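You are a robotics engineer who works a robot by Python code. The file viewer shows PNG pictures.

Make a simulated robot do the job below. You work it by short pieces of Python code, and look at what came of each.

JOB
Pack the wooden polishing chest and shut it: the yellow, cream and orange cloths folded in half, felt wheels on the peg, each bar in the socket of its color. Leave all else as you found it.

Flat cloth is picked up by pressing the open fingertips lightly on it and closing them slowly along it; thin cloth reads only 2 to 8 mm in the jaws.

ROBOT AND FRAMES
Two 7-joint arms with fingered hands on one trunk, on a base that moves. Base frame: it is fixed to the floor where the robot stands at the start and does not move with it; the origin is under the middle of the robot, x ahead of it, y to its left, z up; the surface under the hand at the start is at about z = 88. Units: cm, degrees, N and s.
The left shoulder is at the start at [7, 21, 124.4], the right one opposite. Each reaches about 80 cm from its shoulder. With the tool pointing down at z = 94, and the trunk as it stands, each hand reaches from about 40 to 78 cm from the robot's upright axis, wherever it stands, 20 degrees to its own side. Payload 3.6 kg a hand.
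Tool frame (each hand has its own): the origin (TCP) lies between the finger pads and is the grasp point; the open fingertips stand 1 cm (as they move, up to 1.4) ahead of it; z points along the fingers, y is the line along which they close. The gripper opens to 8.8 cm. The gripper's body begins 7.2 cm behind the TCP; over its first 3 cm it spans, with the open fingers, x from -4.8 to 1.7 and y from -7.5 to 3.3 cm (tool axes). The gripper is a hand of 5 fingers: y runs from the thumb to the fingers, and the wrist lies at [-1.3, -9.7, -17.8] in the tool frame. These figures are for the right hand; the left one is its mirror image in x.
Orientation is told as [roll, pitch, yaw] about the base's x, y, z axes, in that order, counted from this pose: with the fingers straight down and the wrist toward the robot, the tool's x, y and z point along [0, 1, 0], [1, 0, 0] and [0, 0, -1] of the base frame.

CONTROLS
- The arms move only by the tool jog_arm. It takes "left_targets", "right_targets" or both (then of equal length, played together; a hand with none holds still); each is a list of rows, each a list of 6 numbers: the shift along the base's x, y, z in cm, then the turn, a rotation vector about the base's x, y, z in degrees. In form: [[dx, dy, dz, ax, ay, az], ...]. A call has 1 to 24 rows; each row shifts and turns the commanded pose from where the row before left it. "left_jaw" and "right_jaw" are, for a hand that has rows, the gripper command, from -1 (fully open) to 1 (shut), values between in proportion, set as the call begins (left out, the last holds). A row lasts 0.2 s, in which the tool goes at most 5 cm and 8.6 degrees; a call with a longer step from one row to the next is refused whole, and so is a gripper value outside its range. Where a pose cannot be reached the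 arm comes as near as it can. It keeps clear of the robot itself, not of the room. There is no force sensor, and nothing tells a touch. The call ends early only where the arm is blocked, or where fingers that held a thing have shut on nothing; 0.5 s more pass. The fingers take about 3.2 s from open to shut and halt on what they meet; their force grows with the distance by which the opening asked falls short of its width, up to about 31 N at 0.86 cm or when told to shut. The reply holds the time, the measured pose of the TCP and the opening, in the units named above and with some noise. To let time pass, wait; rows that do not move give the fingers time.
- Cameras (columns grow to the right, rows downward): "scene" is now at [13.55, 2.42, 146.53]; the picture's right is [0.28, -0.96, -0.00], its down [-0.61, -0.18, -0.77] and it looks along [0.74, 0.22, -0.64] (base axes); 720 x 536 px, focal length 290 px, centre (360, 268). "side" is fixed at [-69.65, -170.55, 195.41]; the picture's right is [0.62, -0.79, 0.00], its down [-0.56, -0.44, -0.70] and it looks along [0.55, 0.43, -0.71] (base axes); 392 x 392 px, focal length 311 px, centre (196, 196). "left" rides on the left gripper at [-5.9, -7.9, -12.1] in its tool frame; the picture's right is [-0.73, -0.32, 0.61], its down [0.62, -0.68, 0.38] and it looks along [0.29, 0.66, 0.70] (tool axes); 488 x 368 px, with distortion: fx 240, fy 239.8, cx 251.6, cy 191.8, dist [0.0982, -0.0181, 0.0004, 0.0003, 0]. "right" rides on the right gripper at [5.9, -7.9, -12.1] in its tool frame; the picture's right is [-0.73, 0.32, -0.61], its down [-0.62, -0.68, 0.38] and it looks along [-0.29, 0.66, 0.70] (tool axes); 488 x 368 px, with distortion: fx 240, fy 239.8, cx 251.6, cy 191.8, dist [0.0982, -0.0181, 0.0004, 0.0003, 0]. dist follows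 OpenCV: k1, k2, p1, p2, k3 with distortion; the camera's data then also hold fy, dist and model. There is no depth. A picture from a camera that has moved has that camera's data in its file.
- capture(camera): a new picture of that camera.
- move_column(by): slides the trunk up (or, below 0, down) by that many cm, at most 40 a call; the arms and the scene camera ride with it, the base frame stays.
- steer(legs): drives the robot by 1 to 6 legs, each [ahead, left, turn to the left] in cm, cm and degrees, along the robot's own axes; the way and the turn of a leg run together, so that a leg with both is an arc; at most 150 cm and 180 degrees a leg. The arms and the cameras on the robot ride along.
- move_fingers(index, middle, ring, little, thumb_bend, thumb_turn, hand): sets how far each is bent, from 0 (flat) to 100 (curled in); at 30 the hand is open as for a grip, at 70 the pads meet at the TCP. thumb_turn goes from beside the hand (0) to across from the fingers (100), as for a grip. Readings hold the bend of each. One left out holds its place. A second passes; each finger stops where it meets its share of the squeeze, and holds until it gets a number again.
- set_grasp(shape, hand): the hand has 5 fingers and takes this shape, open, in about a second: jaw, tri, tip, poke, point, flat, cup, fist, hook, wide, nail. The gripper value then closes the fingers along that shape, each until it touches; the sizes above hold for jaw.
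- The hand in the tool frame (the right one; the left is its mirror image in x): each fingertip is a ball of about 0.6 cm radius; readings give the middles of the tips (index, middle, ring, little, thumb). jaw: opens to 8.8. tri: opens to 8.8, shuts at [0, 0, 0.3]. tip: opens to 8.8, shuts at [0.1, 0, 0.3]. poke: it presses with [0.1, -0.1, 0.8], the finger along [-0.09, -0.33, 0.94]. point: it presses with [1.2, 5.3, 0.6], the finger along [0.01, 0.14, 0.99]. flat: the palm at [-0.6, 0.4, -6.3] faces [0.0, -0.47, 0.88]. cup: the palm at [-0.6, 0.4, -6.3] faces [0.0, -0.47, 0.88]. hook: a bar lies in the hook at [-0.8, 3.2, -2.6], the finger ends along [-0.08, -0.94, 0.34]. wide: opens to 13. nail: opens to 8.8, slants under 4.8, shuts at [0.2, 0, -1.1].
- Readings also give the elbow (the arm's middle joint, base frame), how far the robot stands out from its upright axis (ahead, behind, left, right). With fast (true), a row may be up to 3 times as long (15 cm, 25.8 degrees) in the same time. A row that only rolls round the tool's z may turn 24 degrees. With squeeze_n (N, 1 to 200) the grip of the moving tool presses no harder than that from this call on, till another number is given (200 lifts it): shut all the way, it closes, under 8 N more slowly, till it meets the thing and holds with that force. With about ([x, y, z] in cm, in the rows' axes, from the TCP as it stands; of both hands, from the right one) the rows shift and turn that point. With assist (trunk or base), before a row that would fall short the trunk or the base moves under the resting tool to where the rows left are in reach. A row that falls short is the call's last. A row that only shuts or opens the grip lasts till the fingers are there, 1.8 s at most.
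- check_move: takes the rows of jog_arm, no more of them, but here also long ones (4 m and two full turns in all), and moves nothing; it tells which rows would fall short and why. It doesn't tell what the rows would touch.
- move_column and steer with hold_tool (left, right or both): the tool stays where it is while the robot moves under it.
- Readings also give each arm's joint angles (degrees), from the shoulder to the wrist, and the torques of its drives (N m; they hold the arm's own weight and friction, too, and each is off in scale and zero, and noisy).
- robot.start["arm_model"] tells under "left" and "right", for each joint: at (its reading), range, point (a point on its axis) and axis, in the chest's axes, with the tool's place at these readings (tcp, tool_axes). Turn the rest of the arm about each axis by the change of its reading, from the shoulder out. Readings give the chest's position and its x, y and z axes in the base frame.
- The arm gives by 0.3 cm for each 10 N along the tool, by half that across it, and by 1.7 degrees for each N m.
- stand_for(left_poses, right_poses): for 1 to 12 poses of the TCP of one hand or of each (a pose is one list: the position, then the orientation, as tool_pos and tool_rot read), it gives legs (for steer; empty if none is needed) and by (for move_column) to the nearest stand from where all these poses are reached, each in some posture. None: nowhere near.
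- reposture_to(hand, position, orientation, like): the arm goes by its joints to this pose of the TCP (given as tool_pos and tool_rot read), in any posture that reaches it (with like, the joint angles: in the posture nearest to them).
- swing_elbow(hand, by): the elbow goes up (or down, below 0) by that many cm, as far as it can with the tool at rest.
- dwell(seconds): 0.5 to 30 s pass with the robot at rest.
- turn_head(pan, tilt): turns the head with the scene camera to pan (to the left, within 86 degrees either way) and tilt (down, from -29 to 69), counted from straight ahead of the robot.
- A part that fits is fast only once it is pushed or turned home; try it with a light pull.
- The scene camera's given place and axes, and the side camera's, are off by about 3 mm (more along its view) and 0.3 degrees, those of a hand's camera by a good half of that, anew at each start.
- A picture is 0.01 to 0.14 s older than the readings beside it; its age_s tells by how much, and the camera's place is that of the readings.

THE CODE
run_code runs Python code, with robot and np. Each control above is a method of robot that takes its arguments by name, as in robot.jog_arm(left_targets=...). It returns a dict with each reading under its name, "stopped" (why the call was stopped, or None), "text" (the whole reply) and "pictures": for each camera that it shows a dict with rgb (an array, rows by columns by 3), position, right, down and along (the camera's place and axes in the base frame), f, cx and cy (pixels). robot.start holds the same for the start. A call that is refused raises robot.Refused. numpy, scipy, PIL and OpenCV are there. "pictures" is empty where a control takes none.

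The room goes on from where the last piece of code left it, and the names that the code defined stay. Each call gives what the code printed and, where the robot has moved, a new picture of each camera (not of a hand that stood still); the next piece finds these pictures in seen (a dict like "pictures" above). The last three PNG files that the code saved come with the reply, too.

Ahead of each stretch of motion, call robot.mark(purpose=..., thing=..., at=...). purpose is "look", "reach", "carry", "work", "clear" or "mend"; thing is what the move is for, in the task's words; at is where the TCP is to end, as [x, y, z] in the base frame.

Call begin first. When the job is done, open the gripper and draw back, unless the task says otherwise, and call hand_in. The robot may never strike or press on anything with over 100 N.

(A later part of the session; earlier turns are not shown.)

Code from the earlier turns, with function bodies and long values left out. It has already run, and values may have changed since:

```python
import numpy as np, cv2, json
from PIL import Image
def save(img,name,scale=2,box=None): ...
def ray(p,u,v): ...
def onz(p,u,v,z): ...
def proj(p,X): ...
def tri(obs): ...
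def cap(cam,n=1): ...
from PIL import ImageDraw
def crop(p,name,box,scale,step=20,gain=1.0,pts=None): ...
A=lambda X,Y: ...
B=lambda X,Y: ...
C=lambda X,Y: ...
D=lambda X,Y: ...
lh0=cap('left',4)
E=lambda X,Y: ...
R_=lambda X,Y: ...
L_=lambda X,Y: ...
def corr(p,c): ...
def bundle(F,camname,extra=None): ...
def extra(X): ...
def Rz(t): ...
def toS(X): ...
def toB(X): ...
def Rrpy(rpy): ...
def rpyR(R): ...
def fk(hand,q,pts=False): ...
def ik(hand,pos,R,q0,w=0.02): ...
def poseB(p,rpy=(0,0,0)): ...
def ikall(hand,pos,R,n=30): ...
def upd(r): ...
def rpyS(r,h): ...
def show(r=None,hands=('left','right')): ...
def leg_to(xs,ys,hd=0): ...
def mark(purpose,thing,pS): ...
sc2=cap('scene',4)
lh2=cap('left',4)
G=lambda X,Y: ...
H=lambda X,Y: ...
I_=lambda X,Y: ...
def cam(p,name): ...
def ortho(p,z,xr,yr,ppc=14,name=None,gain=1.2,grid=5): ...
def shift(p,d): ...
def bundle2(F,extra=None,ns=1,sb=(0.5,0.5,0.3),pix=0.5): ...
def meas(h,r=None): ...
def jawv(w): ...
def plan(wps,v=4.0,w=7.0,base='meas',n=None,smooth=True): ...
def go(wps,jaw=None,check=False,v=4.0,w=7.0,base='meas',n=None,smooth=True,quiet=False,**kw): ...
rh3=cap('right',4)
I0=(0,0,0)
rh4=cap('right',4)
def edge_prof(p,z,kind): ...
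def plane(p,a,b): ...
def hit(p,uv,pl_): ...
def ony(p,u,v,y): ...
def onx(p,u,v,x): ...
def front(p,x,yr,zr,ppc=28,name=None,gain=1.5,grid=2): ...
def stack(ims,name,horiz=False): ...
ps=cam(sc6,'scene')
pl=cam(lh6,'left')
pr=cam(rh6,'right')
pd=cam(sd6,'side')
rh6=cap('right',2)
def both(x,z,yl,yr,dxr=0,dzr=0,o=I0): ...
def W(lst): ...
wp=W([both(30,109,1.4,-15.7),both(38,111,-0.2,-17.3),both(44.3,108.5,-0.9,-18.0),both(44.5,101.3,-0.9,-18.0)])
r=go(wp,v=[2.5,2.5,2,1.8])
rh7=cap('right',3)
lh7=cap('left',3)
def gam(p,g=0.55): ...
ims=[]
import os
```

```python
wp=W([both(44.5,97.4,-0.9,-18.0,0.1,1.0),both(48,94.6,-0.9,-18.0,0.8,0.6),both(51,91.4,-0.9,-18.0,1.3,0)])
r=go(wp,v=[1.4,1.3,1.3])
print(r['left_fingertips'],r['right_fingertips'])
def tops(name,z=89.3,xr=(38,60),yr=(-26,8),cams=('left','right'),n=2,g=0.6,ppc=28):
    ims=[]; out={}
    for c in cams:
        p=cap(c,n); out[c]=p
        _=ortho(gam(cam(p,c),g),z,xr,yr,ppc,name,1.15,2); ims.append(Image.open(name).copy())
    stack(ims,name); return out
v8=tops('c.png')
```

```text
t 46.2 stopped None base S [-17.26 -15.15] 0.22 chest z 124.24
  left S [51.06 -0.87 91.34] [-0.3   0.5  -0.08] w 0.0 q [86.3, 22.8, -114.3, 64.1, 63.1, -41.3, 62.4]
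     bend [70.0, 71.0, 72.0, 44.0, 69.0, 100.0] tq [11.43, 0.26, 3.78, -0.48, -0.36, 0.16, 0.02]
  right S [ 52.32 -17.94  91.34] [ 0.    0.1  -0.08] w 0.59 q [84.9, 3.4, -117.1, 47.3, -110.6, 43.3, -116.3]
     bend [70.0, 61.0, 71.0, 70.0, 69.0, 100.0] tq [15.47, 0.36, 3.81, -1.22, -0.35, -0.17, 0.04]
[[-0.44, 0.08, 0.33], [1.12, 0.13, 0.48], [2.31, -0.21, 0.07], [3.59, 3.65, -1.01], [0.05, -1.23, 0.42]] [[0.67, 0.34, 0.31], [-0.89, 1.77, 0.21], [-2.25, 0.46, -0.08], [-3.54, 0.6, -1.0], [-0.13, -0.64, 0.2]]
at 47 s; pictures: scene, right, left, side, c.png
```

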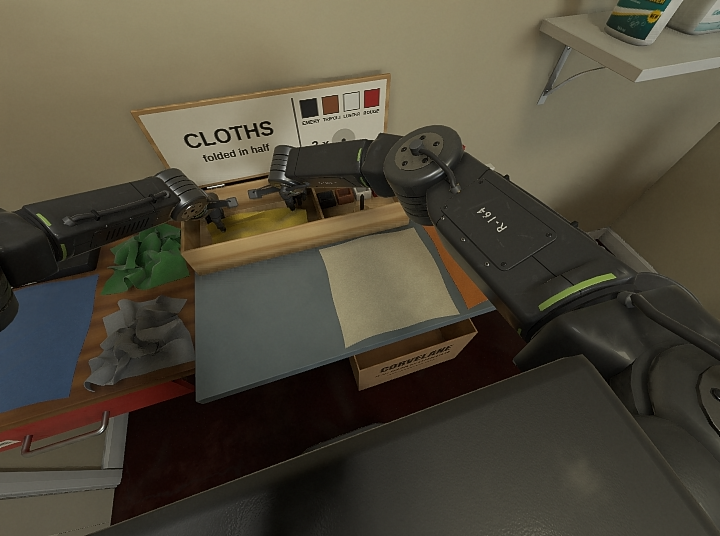

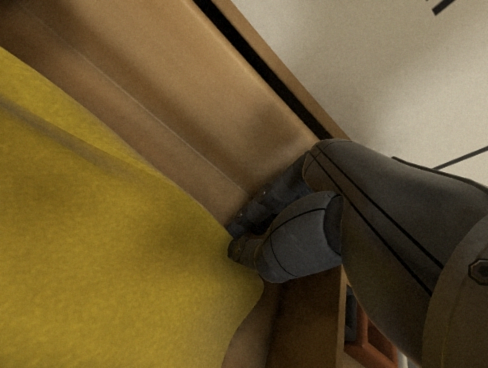

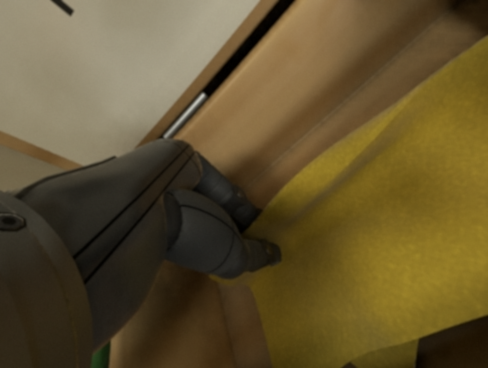

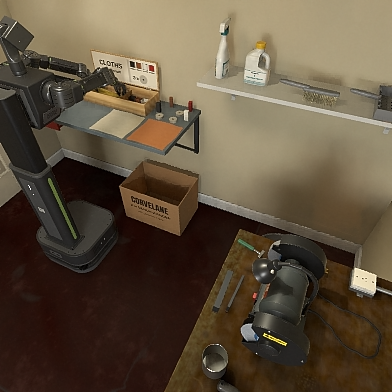

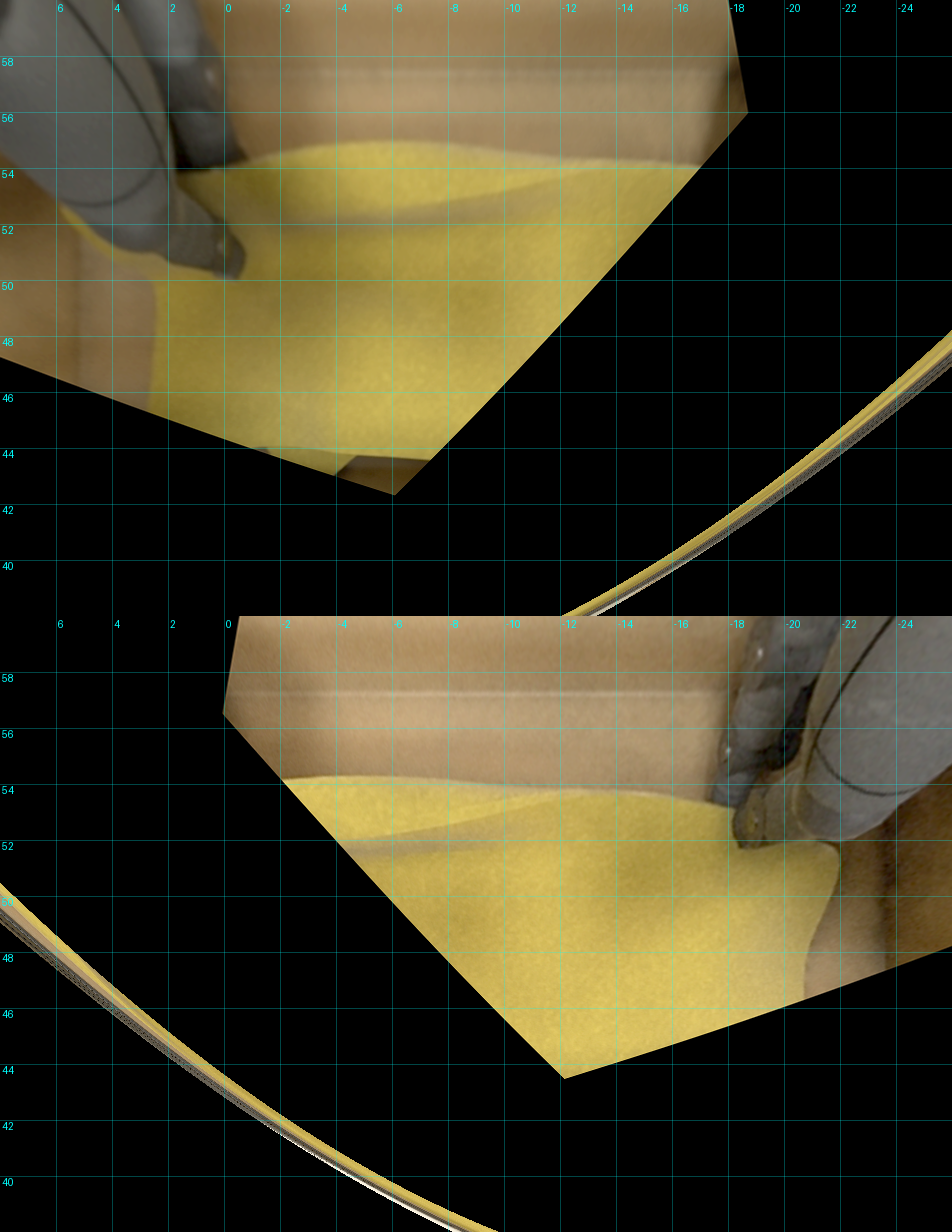

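```python
mark('clear','yellow cloth',[52.8,-18,91.4])
wp=W([both(51.2,91.2,-0.9,-18.0,1.1,0),both(52.7,91.2,-0.9,-18.0,0.3,0)])
r=go(wp,n=[3,4],jaw=jawv(2.6))
print(r['left_fingertips'],r['right_fingertips'])
```

```text
t 49.1 stopped None base S [-17.26 -15.15] 0.22 chest z 124.24
  left S [52.7  -0.91 91.26] [ 0.   -0.1  -0.08] w 2.54 q [84.9, 20.0, -113.2, 57.5, 65.7, -40.1, 57.7]
     bend [58.0, 58.0, 58.0, 59.0, 58.0, 100.0] tq [11.93, 0.59, 3.34, -1.01, -0.33, 0.12, -0.04]
  right S [ 52.94 -18.03  91.22] [ 0.    0.1  -0.08] w 2.5 q [83.9, 2.1, -116.3, 43.5, -109.0, 42.7, -119.5]
     bend [59.0, 58.0, 58.0, 59.0, 60.0, 100.0] tq [15.3, 0.25, 3.72, -1.55, -0.26, -0.21, 0.0]
[[-0.57, 1.85, 0.39], [1.0, 1.81, 0.42], [2.3, 1.92, -0.13], [3.46, 2.16, -1.09], [0.0, -2.0, 0.23]] [[0.5, 1.96, 0.26], [-0.83, 1.89, 0.33], [-2.32, 1.93, -0.03], [-3.6, 2.08, -1.07], [0.04, -1.98, 0.28]]
at 49 s; pictures: scene, right, left, side
```

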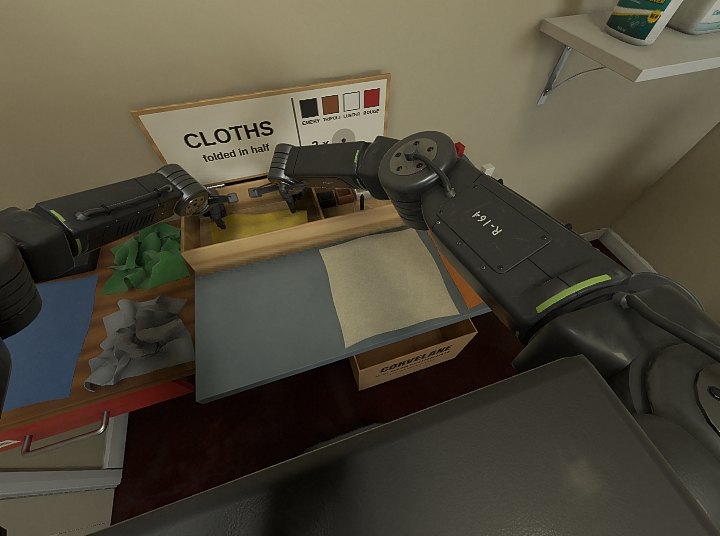

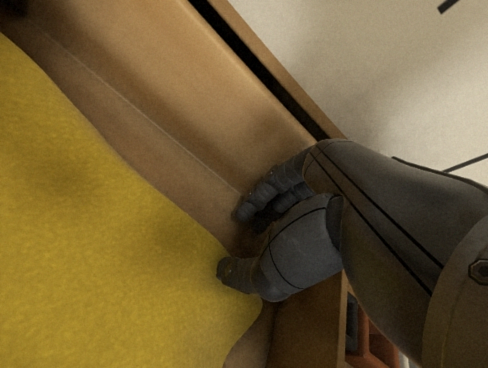

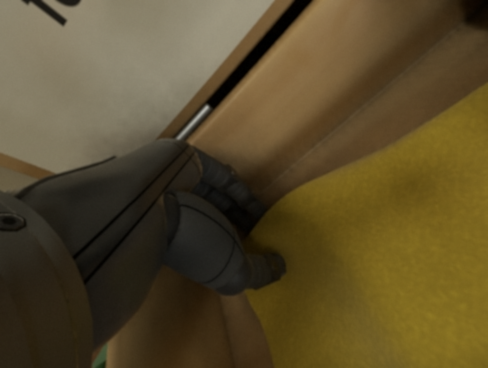

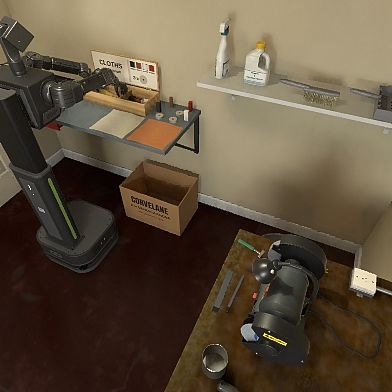

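```python
mark('clear','yellow cloth',[49,-18,103])
wp=W([both(52.7,95,-0.9,-18.0,0.2,0),both(49,103,-0.9,-18.0,0,0)])
r=go(wp,v=[1.5,3])
v8=tops('c.png')
```

```text
t 50.8 stopped None base S [-17.26 -15.15] 0.22 chest z 124.36
  left S [ 48.89  -0.83 103.02] [ 0.   -0.1   0.52] w 2.54 q [100.3, 29.7, -112.9, 80.1, 68.0, -52.4, 63.4]
     bend [58.0, 58.0, 58.0, 59.0, 58.0, 100.0] tq [10.61, -0.89, 4.58, -1.18, -0.3, 0.09, -0.05]
  right S [ 48.89 -18.03 103.08] [ 0.   -0.1   0.32] w 2.5 q [100.5, 13.0, -114.3, 71.4, -109.2, 54.6, -109.9]
     bend [59.0, 58.0, 58.0, 59.0, 60.0, 100.0] tq [14.06, 0.39, 5.54, -1.67, -0.29, -0.07, 0.0]
at 51 s; pictures: scene, right, left, side, c.png
```

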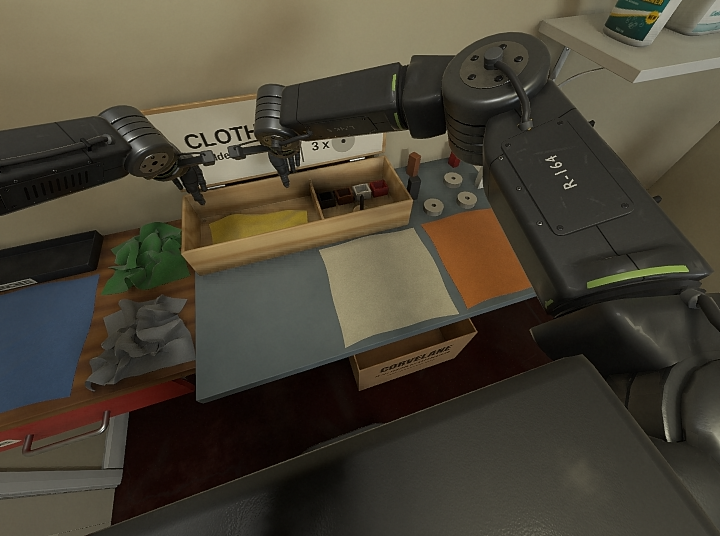

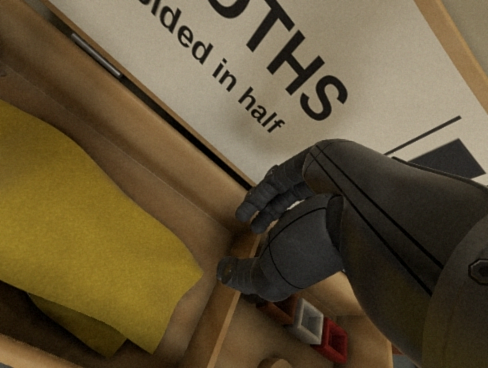

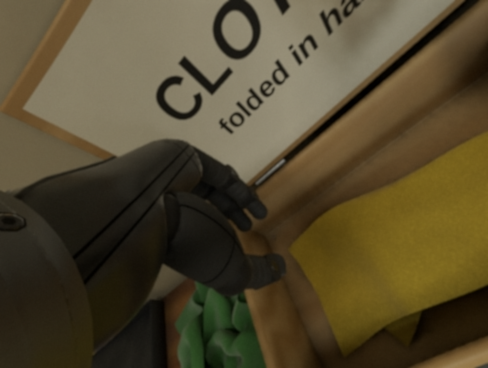

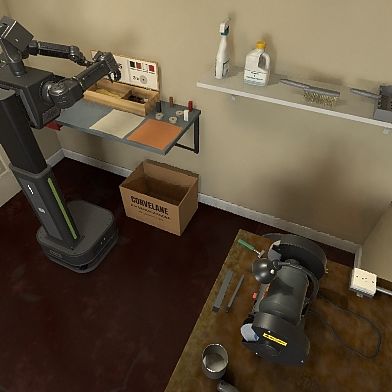

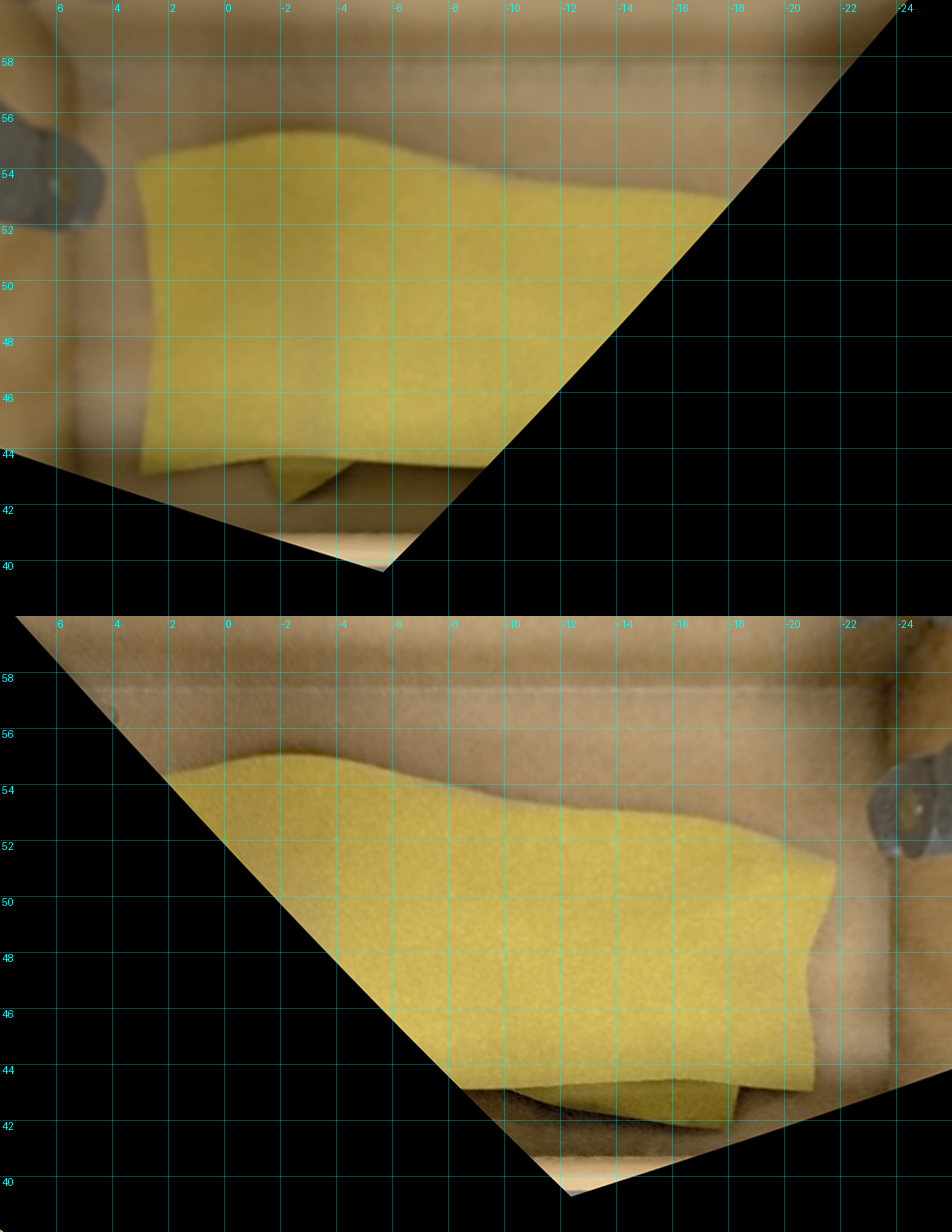

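```python
rh8=cap('right',4); lh8=cap('left',4); sc8=cap('scene',4)
obs=[(cam(rh3,'right'),379/2.8,113/2.8),(cam(rh6,'right'),673/4,20+72/4),(cam(sc2,'scene'),170+110/3.2,130+291/3.2),(cam(lh2,'left'),170+418/3.5,50+480/3.5),(cam(lh0,'left'),876/2.5,643/2.5)]
X,e=tri(obs); print('screw',toS(X),e)
obs=[(cam(rh3,'right'),379/2.8,92/2.8),(cam(rh6,'right'),672/4,20+48/4),(cam(sc2,'scene'),170+97/3.2,130+283/3.2)]
X,e=tri(obs); print('corner',toS(X),e)
crop(gam(rh8,.6),'a.png',(0,80,280,368),4,20,1.2)
crop(gam(lh8,.6),'b.png',(240,100,488,368),4,20,1.2)
crop(gam(sc8,.7),'c.png',(170,170,340,280),7,10,1.1)
```

```text
screw [56.98  4.52 88.67] [array([ 0.4, -0. ]), array([-0.2,  0.1]), array([ 0.4, -0.3]), array([0.2, 0.1]), array([-0.4,  1. ])]
corner [58.24  5.48 88.65] [array([-0.1,  0.5]), array([-1. , -1.1]), array([ 0.5, -0.4])]
at 51 s; pictures: a.png, b.png, c.png
```

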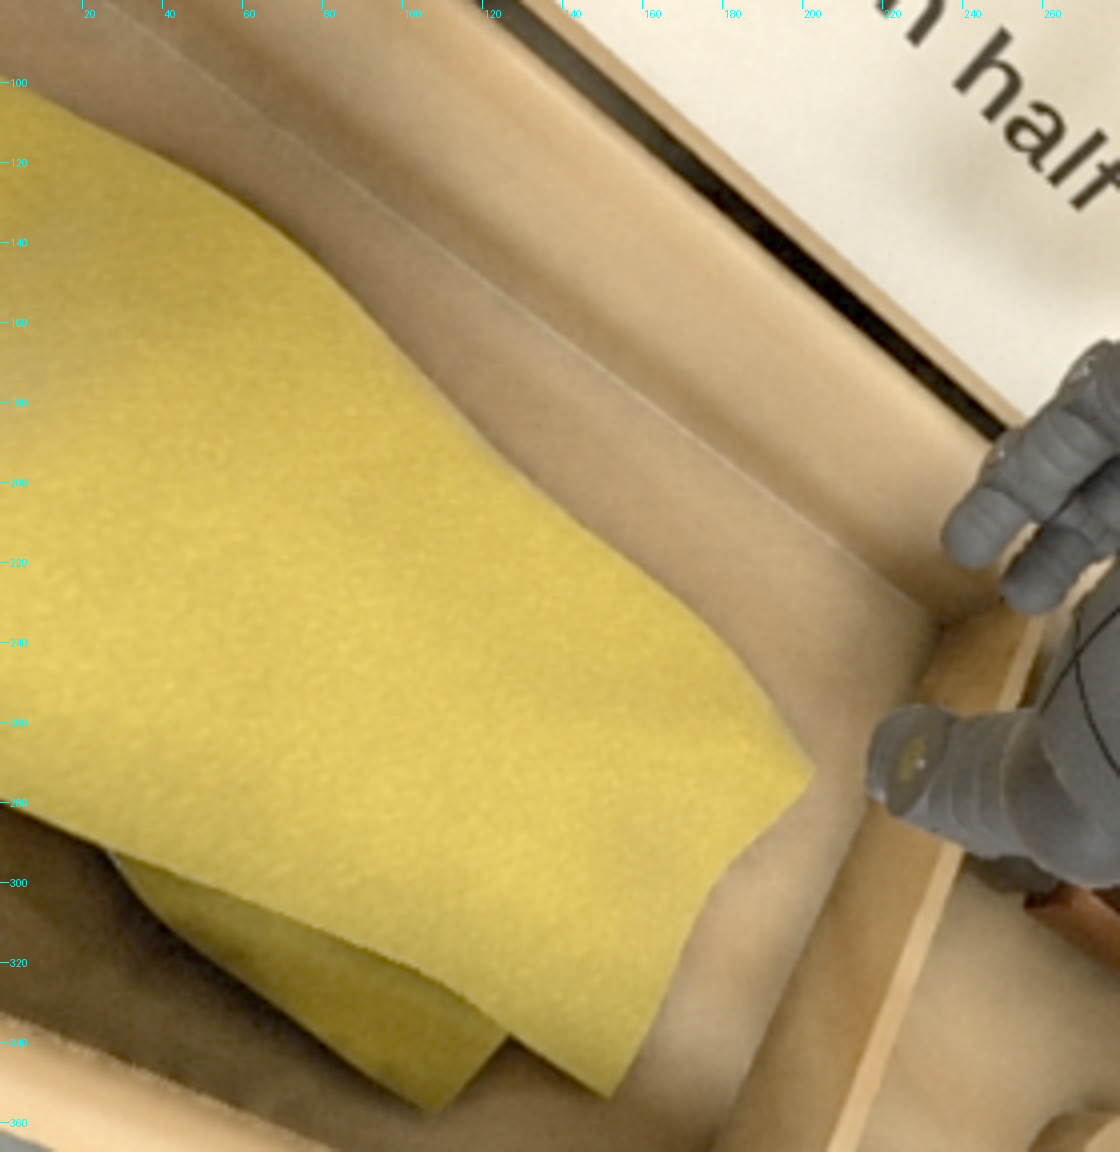

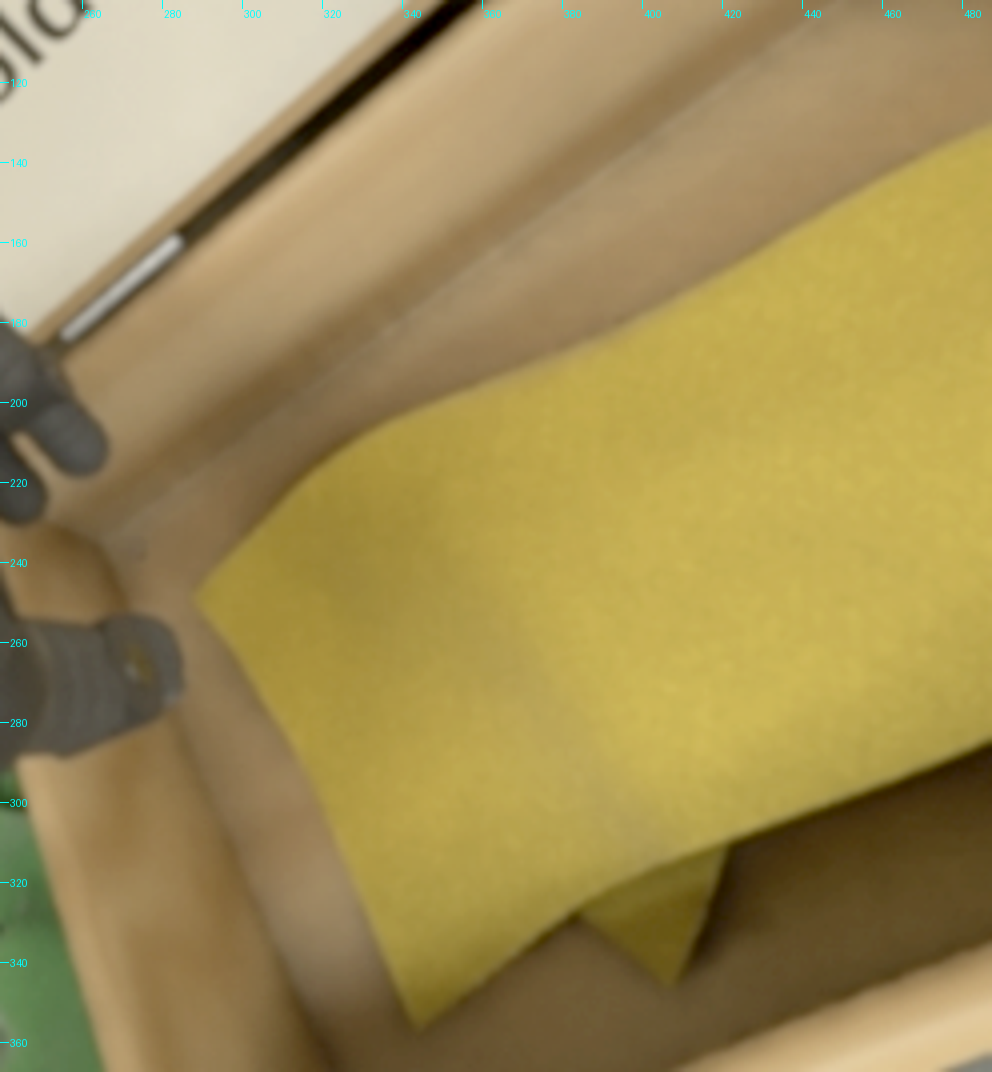

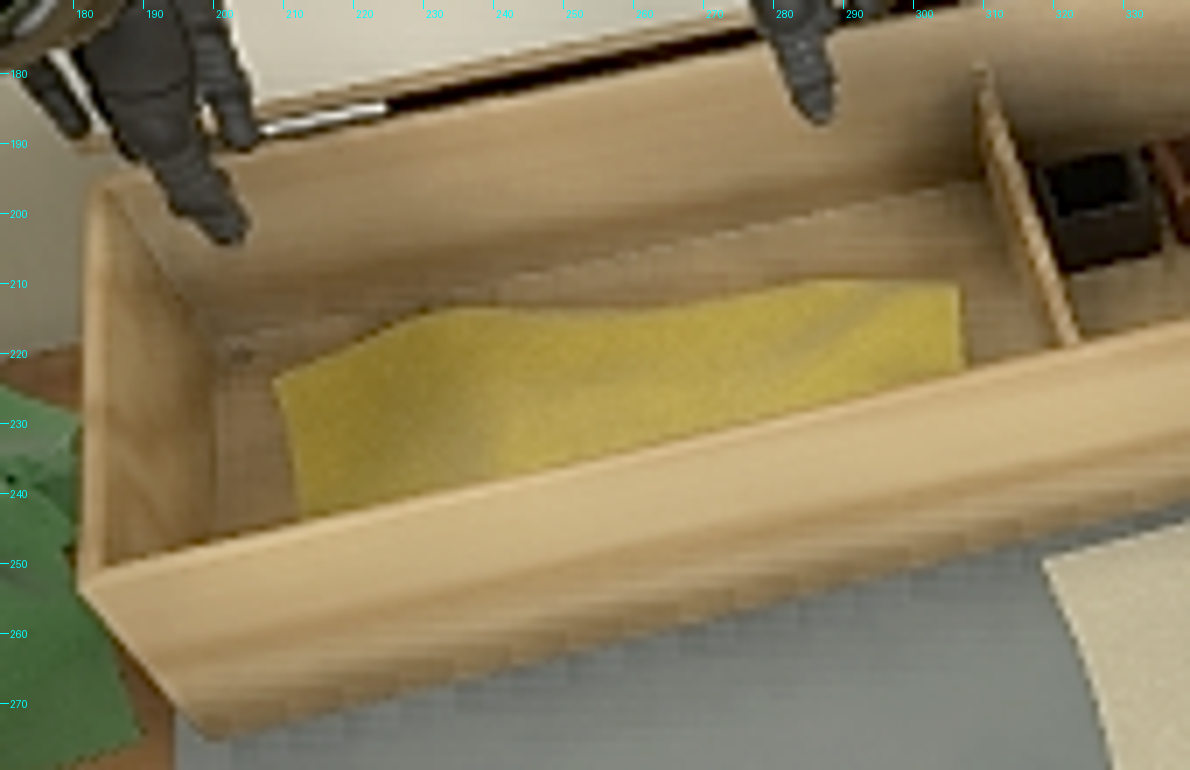

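```python
for n,o in {'foldL':[(cam(lh8,'left'),287.5,249),(cam(sc8,'scene'),208.8,224)],'foldR':[(cam(rh8,'right'),203.5,273),(cam(sc8,'scene'),306.5,210.5)]}.items():
    X,e=tri(o); print(n,toS(X),e)
for z in (88.9,89.5):
    print('TL',toS(onz(cam(lh8,'left'),345,356.5,z)),'TR',toS(onz(cam(rh8,'right'),152.5,354,z)))
    print(' rim inner',toS(onz(cam(lh8,'left'),488,335,96.4)),toS(onz(cam(rh8,'right'),0,333,96.4)))
OL=(5,-3,0); OR=(-5,-3,0)
print('left tool z',Rrpy(OL)[:,2],'right tool z',Rrpy(OR)[:,2])
```

```text
foldL [53.82  2.87 90.16] [array([ 0.3, -0.1]), array([-0.2, -0. ])]
foldR [ 50.6  -21.37  90.54] [array([ 0., -0.]), array([ 0., -0.])]
TL [43.1   3.01 88.9 ] TR [ 43.1  -21.16  88.9 ]
 rim inner [40.98 -6.97 96.4 ] [ 40.76 -11.27  96.4 ]
TL [43.05  2.79 89.5 ] TR [ 43.05 -20.95  89.5 ]
 rim inner [40.98 -6.97 96.4 ] [ 40.76 -11.27  96.4 ]
left tool z [ 0.05  0.09 -0.99] right tool z [ 0.05 -0.09 -0.99]
at 51 s; pictures: none, as the robot has not moved
```

```python
tc=dict(rh4); tc['position']=np.array([5.9,-7.9,-12.1]); tc['right']=np.array([-0.7267,0.323,-0.6063]); tc['down']=np.array([-0.6229,-0.6819,0.3834]); tc['along']=np.array([-0.2896,0.6563,0.6967])
def toolplane(p,name,x=0,ppc=45):
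    q=dict(tc); q['rgb']=p['rgb']
    ys=np.arange(-9,8,1/ppc); zs=np.arange(-12,2,1/ppc); Y,Z=np.meshgrid(ys,zs)
    uv=proj(q,np.stack([np.full(Y.size,x),Y.ravel(),Z.ravel()],1)).astype(np.float32)-0.5
    im=cv2.remap(gam(q,.6)['rgb'],uv[:,0].reshape(Y.shape),uv[:,1].reshape(Y.shape),cv2.INTER_CUBIC)
    I=Image.fromarray(im); d=ImageDraw.Draw(I,'RGBA')
    for y in range(-9,8): d.line([(y+9)*ppc,0,(y+9)*ppc,I.height],fill=(0,255,255,60)); d.text(((y+9)*ppc+2,2),str(y),fill=(0,255,255))
    for z in range(-12,2): d.line([0,(z+12)*ppc,I.width,(z+12)*ppc],fill=(0,255,255,60)); d.text((2,(z+12)*ppc),str(z),fill=(0,255,255))
    return I
stack([toolplane(rh4,''),toolplane(rh6,'')],'a.png',True)
stack([toolplane(rh3,''),toolplane(rh8,'')],'b.png',True)
```

```text
at 51 s; pictures: a.png, b.png
```

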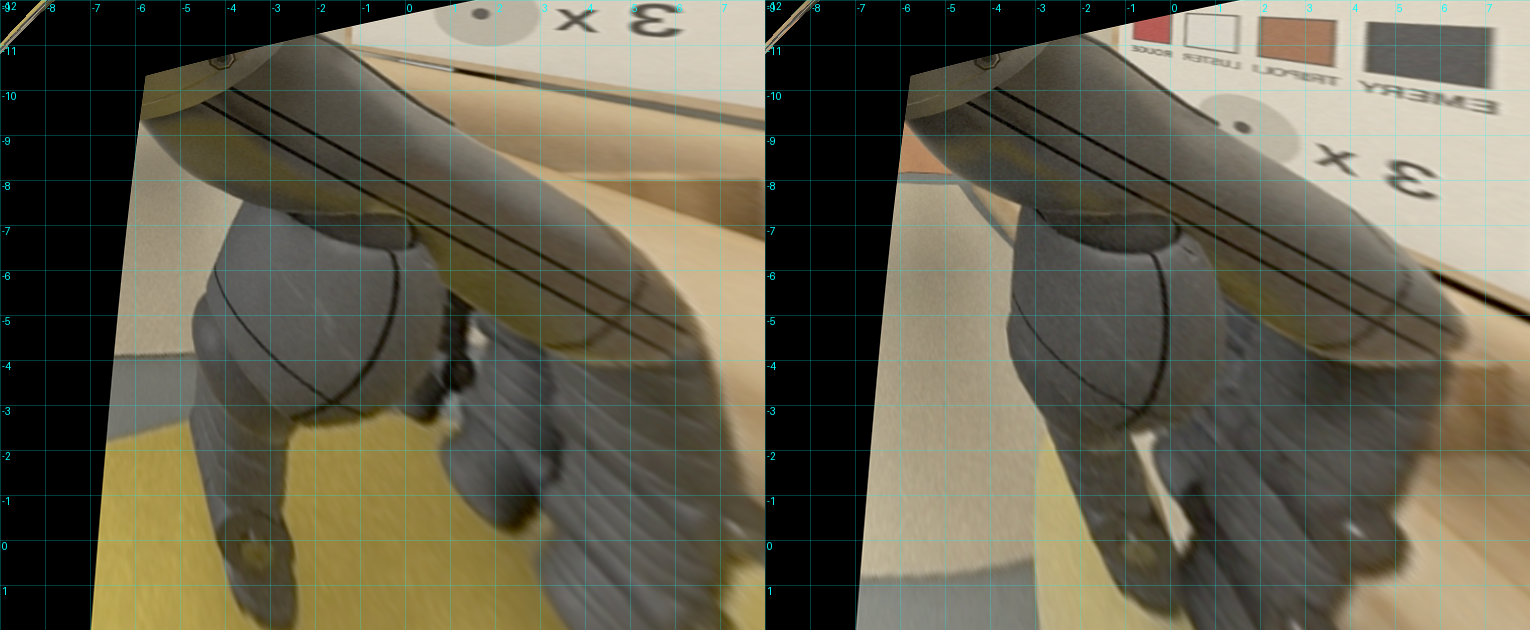

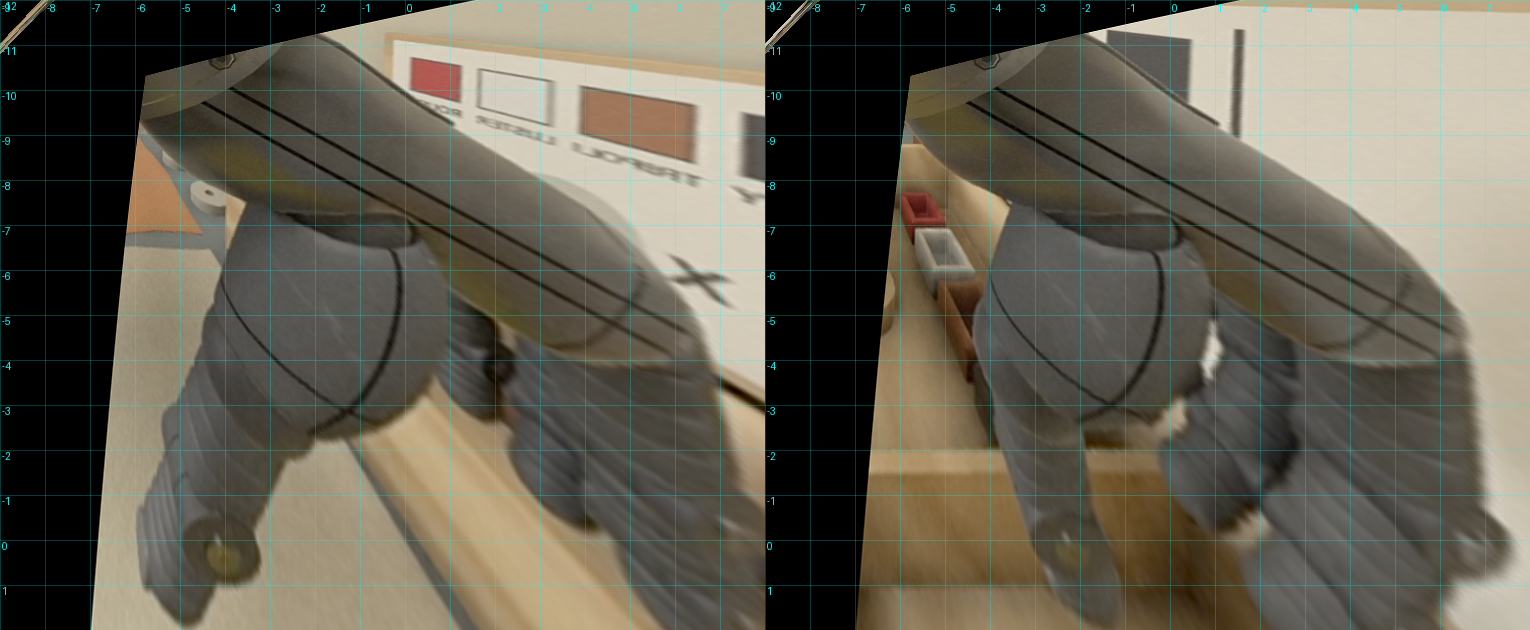

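```python
mark('mend','yellow cloth',[46.2,-19.2,89.85])
wp={'left':[([46.3,0.5,97.5],OL),([46.2,0.6,90.8],OL),([46.2,0.6,89.85],OL)],'right':[([46.3,-19.1,97.5],OR),([46.2,-19.2,90.8],OR),([46.2,-19.2,89.85],OR)]}
r=go(wp,n=[3,4,2],jaw=jawv(4.0))
print(r['left_fingertips'],r['right_fingertips'])
```

```text
t 53.1 stopped None base S [-17.26 -15.15] 0.22 chest z 124.38
  left S [46.15  0.53 90.03] [ 5.   -3.   -0.18] w 3.9 q [87.8, 28.9, -118.9, 81.9, 44.0, -47.9, 80.8]
     bend [51.0, 51.0, 52.0, 52.0, 52.0, 100.0] tq [8.61, 0.83, 3.3, -0.39, -0.09, -0.06, -0.13]
  right S [ 46.23 -19.14  90.04] [-4.8  -3.    0.02] w 3.94 q [87.4, 11.4, -119.8, 72.7, -130.9, 52.7, -93.7]
     bend [52.0, 52.0, 52.0, 52.0, 52.0, 100.0] tq [10.77, 0.19, 3.35, -0.77, 0.01, 0.07, -0.07]
[[-0.51, 2.59, 0.4], [1.01, 2.7, 0.45], [2.3, 2.53, -0.07], [3.61, 2.71, -1.12], [-0.01, -2.62, 0.21]] [[0.5, 2.64, 0.36], [-0.89, 2.55, 0.28], [-2.28, 2.67, 0.03], [-3.61, 2.79, -1.05], [-0.06, -2.61, 0.24]]
at 53 s; pictures: scene, right, left, side
```

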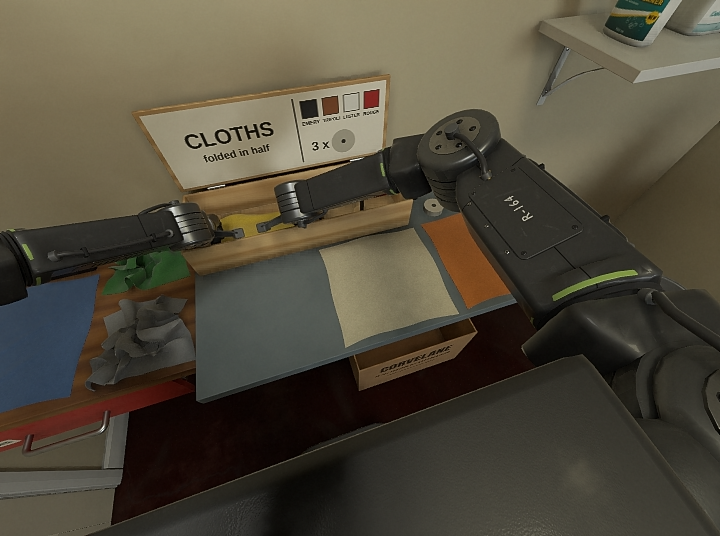

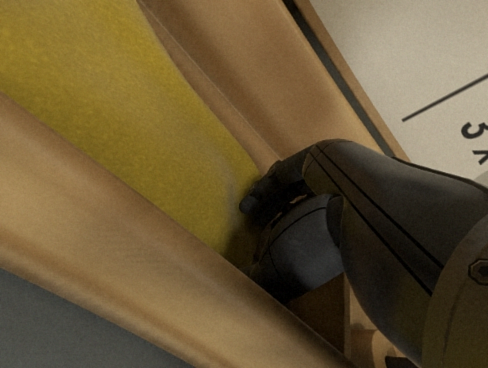

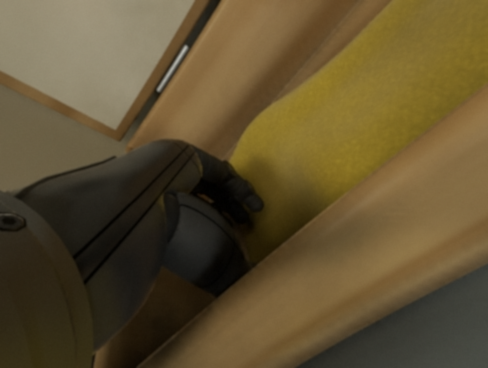

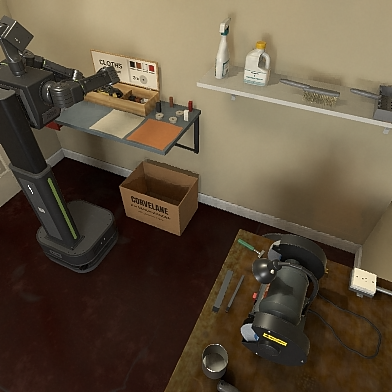

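```python
wp={'left':[([46.2,0.6,89.9],OL)]*2,'right':[([46.2,-19.2,89.9],OR)]*2}
r=go(wp,n=[1,9],jaw=1.0,squeeze_n=6,base='cmd')
print(r['left_fingertips'],r['right_fingertips'])
def tips(name='a.png',n=1,box=(130,120,370,368),g=.55):
    a=cap('left',n); b=cap('right',n)
    crop(gam(a,g),name,box,3,20,1.2); A_=Image.open(name).copy()
    crop(gam(b,g),name,box,3,20,1.2); B_=Image.open(name).copy()
    stack([A_,B_],name,True); return a,b
_=tips()
```

```text
t 57.0 stopped None base S [-17.26 -15.15] 0.22 chest z 124.36
  left S [46.19  0.54 90.09] [ 5.   -3.1  -0.18] w 0.0 q [87.8, 28.9, -118.9, 81.9, 43.9, -47.9, 80.9]
     bend [69.0, 71.0, 72.0, 72.0, 70.0, 100.0] tq [8.33, -0.11, 2.89, 0.39, 0.12, 0.01, -0.07]
  right S [ 46.15 -19.12  90.06] [-4.8  -3.1   0.12] w 0.0 q [87.5, 11.5, -119.8, 73.0, -131.1, 52.8, -93.5]
     bend [71.0, 72.0, 72.0, 72.0, 69.0, 100.0] tq [11.67, 0.86, 3.42, -0.98, -0.14, 0.13, -0.02]
[[-0.6, 0.18, 0.37], [0.9, 0.16, 0.38], [2.27, -0.19, 0.04], [3.6, 0.08, -0.94], [0.06, -0.9, 0.43]] [[0.63, 0.1, 0.29], [-0.91, -0.07, 0.43], [-2.25, -0.1, 0.12], [-3.62, 0.09, -1.04], [-0.11, -1.26, 0.28]]
at 57 s; pictures: scene, right, left, side, a.png
```

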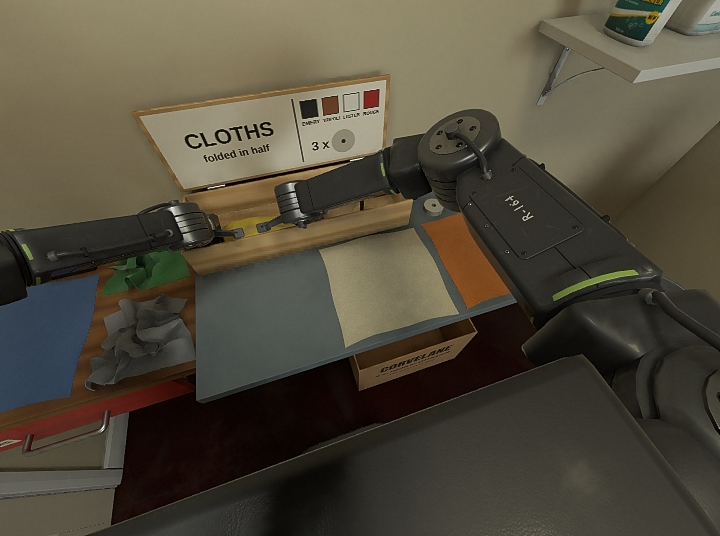

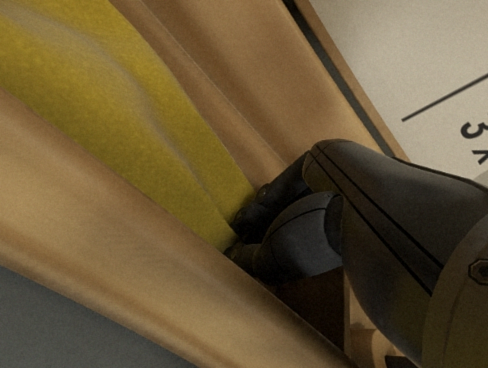

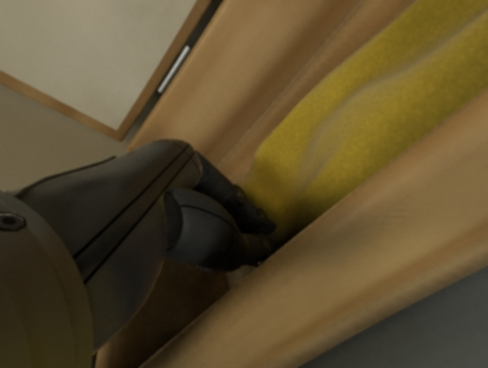

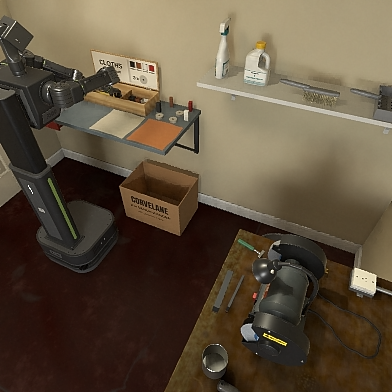

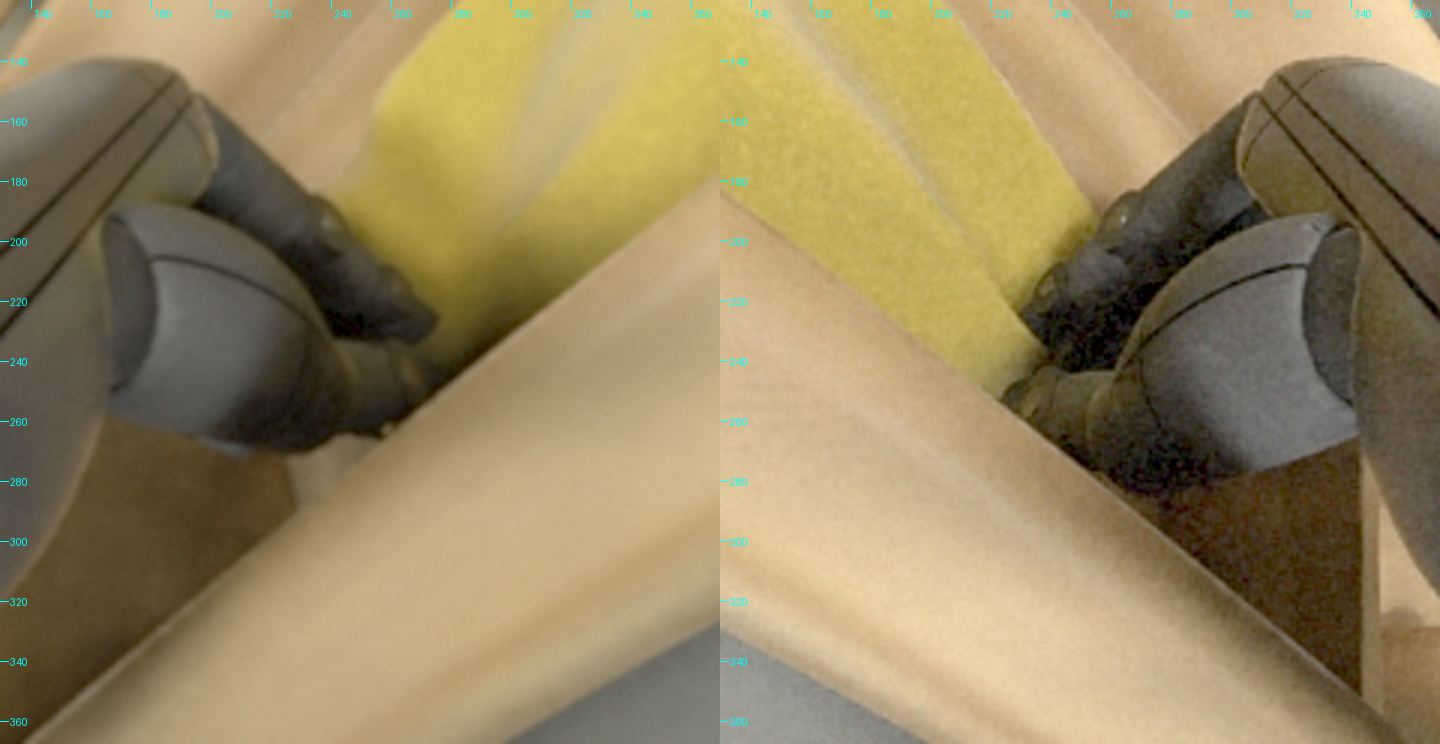

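```python
mark('mend','yellow cloth',[48.5,-19.2,96.5])
wp={'left':[([46.4,0.6,91.5],OL),([48.5,0.6,96.5],OL)],'right':[([46.4,-19.2,91.5],OR),([48.5,-19.2,96.5],OR)]}
r=go(wp,n=[2,4],base='cmd')
print(r['left_fingertips'],r['right_fingertips'])
_=tips()
```

```text
t 58.8 stopped None base S [-17.26 -15.15] 0.22 chest z 124.18
  left S [48.5   0.52 96.51] [ 5.1  -3.   -0.18] w 0.0 q [95.2, 29.0, -117.5, 81.3, 54.6, -49.8, 72.1]
     bend [69.0, 71.0, 72.0, 72.0, 70.0, 100.0] tq [11.14, 0.32, 4.35, -0.97, -0.44, 0.03, -0.03]
  right S [ 48.62 -19.2   96.48] [-4.8  -3.    0.02] w 0.0 q [93.8, 12.1, -116.6, 71.9, -122.5, 54.8, -102.2]
     bend [71.0, 72.0, 72.0, 72.0, 69.0, 100.0] tq [14.79, 0.18, 5.4, -1.02, -0.29, 0.05, 0.0]
[[-0.6, 0.18, 0.37], [0.9, 0.16, 0.38], [2.27, -0.19, 0.04], [3.6, 0.08, -0.94], [0.06, -0.9, 0.43]] [[0.63, 0.1, 0.29], [-0.82, -0.17, 0.46], [-2.25, -0.1, 0.12], [-3.62, 0.09, -1.04], [-0.04, -1.07, 0.29]]
at 59 s; pictures: scene, right, left, side, a.png
```

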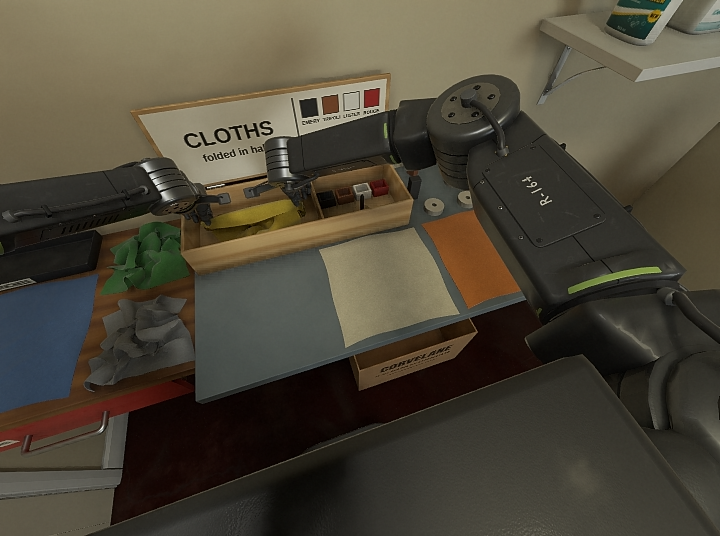

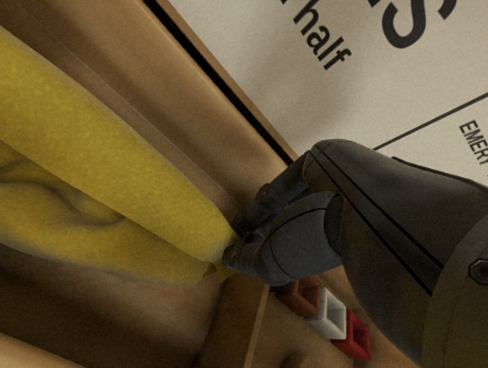

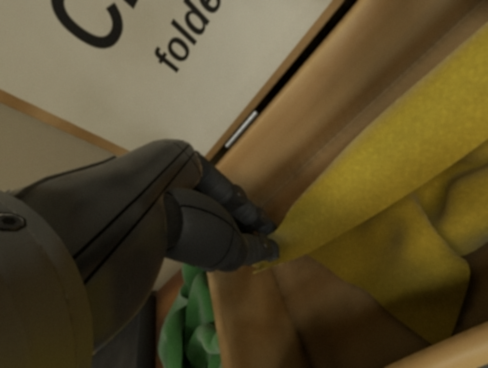

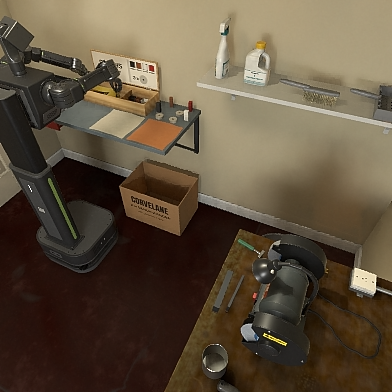

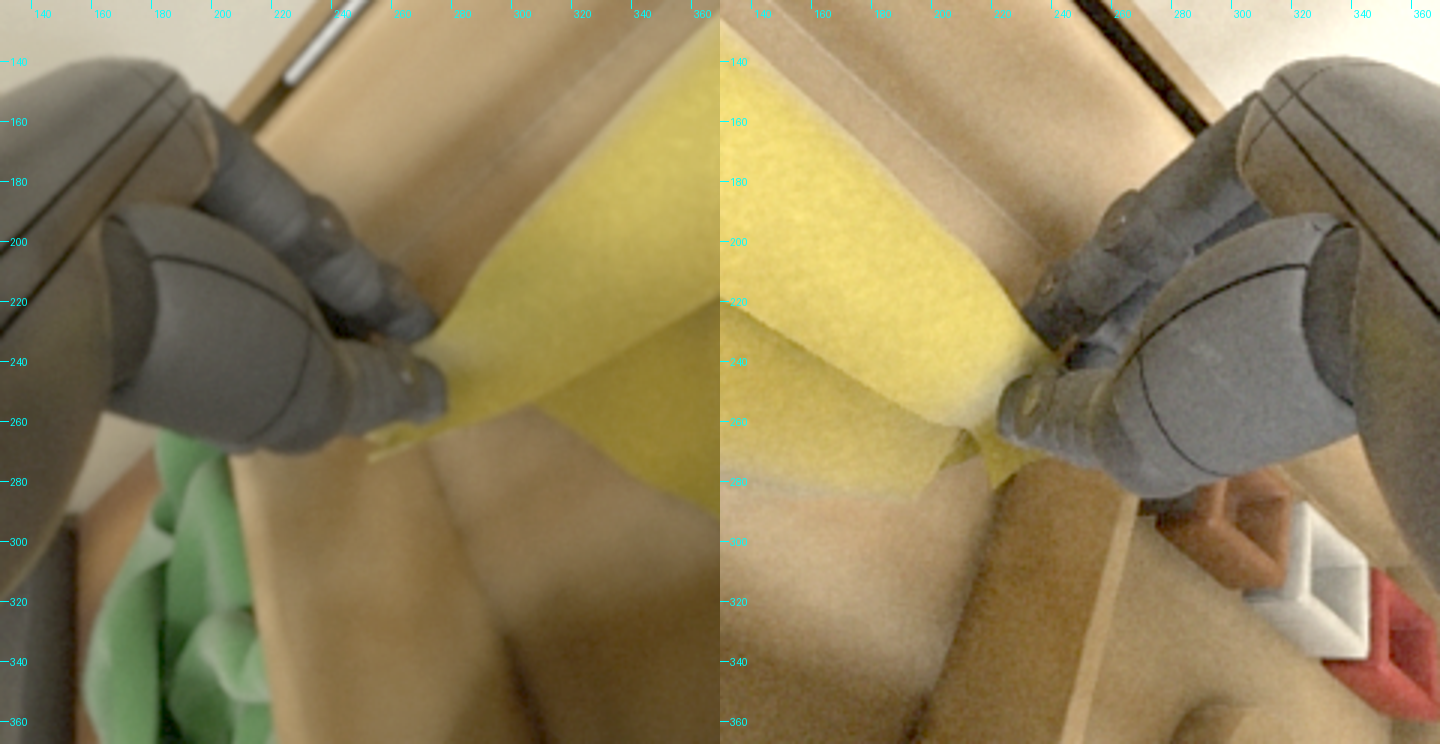

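```python
rh9=cap('right',3); lh9=cap('left',3); sc9=cap('scene',4); sd9=cap('side',4)
crop(gam(rh9,.6),'a.png',(0,20,290,330),4,20,1.2)
crop(gam(lh9,.6),'b.png',(230,20,488,368),3.6,20,1.2)
crop(gam(sc9,.7),'c.png',(180,170,330,260),9,10,1.1)
print(toS(onz(cam(rh9,'right'),196,286,89)))
```

```text
[ 47.56 -21.23  89.  ]
at 59 s; pictures: a.png, b.png, c.png
```

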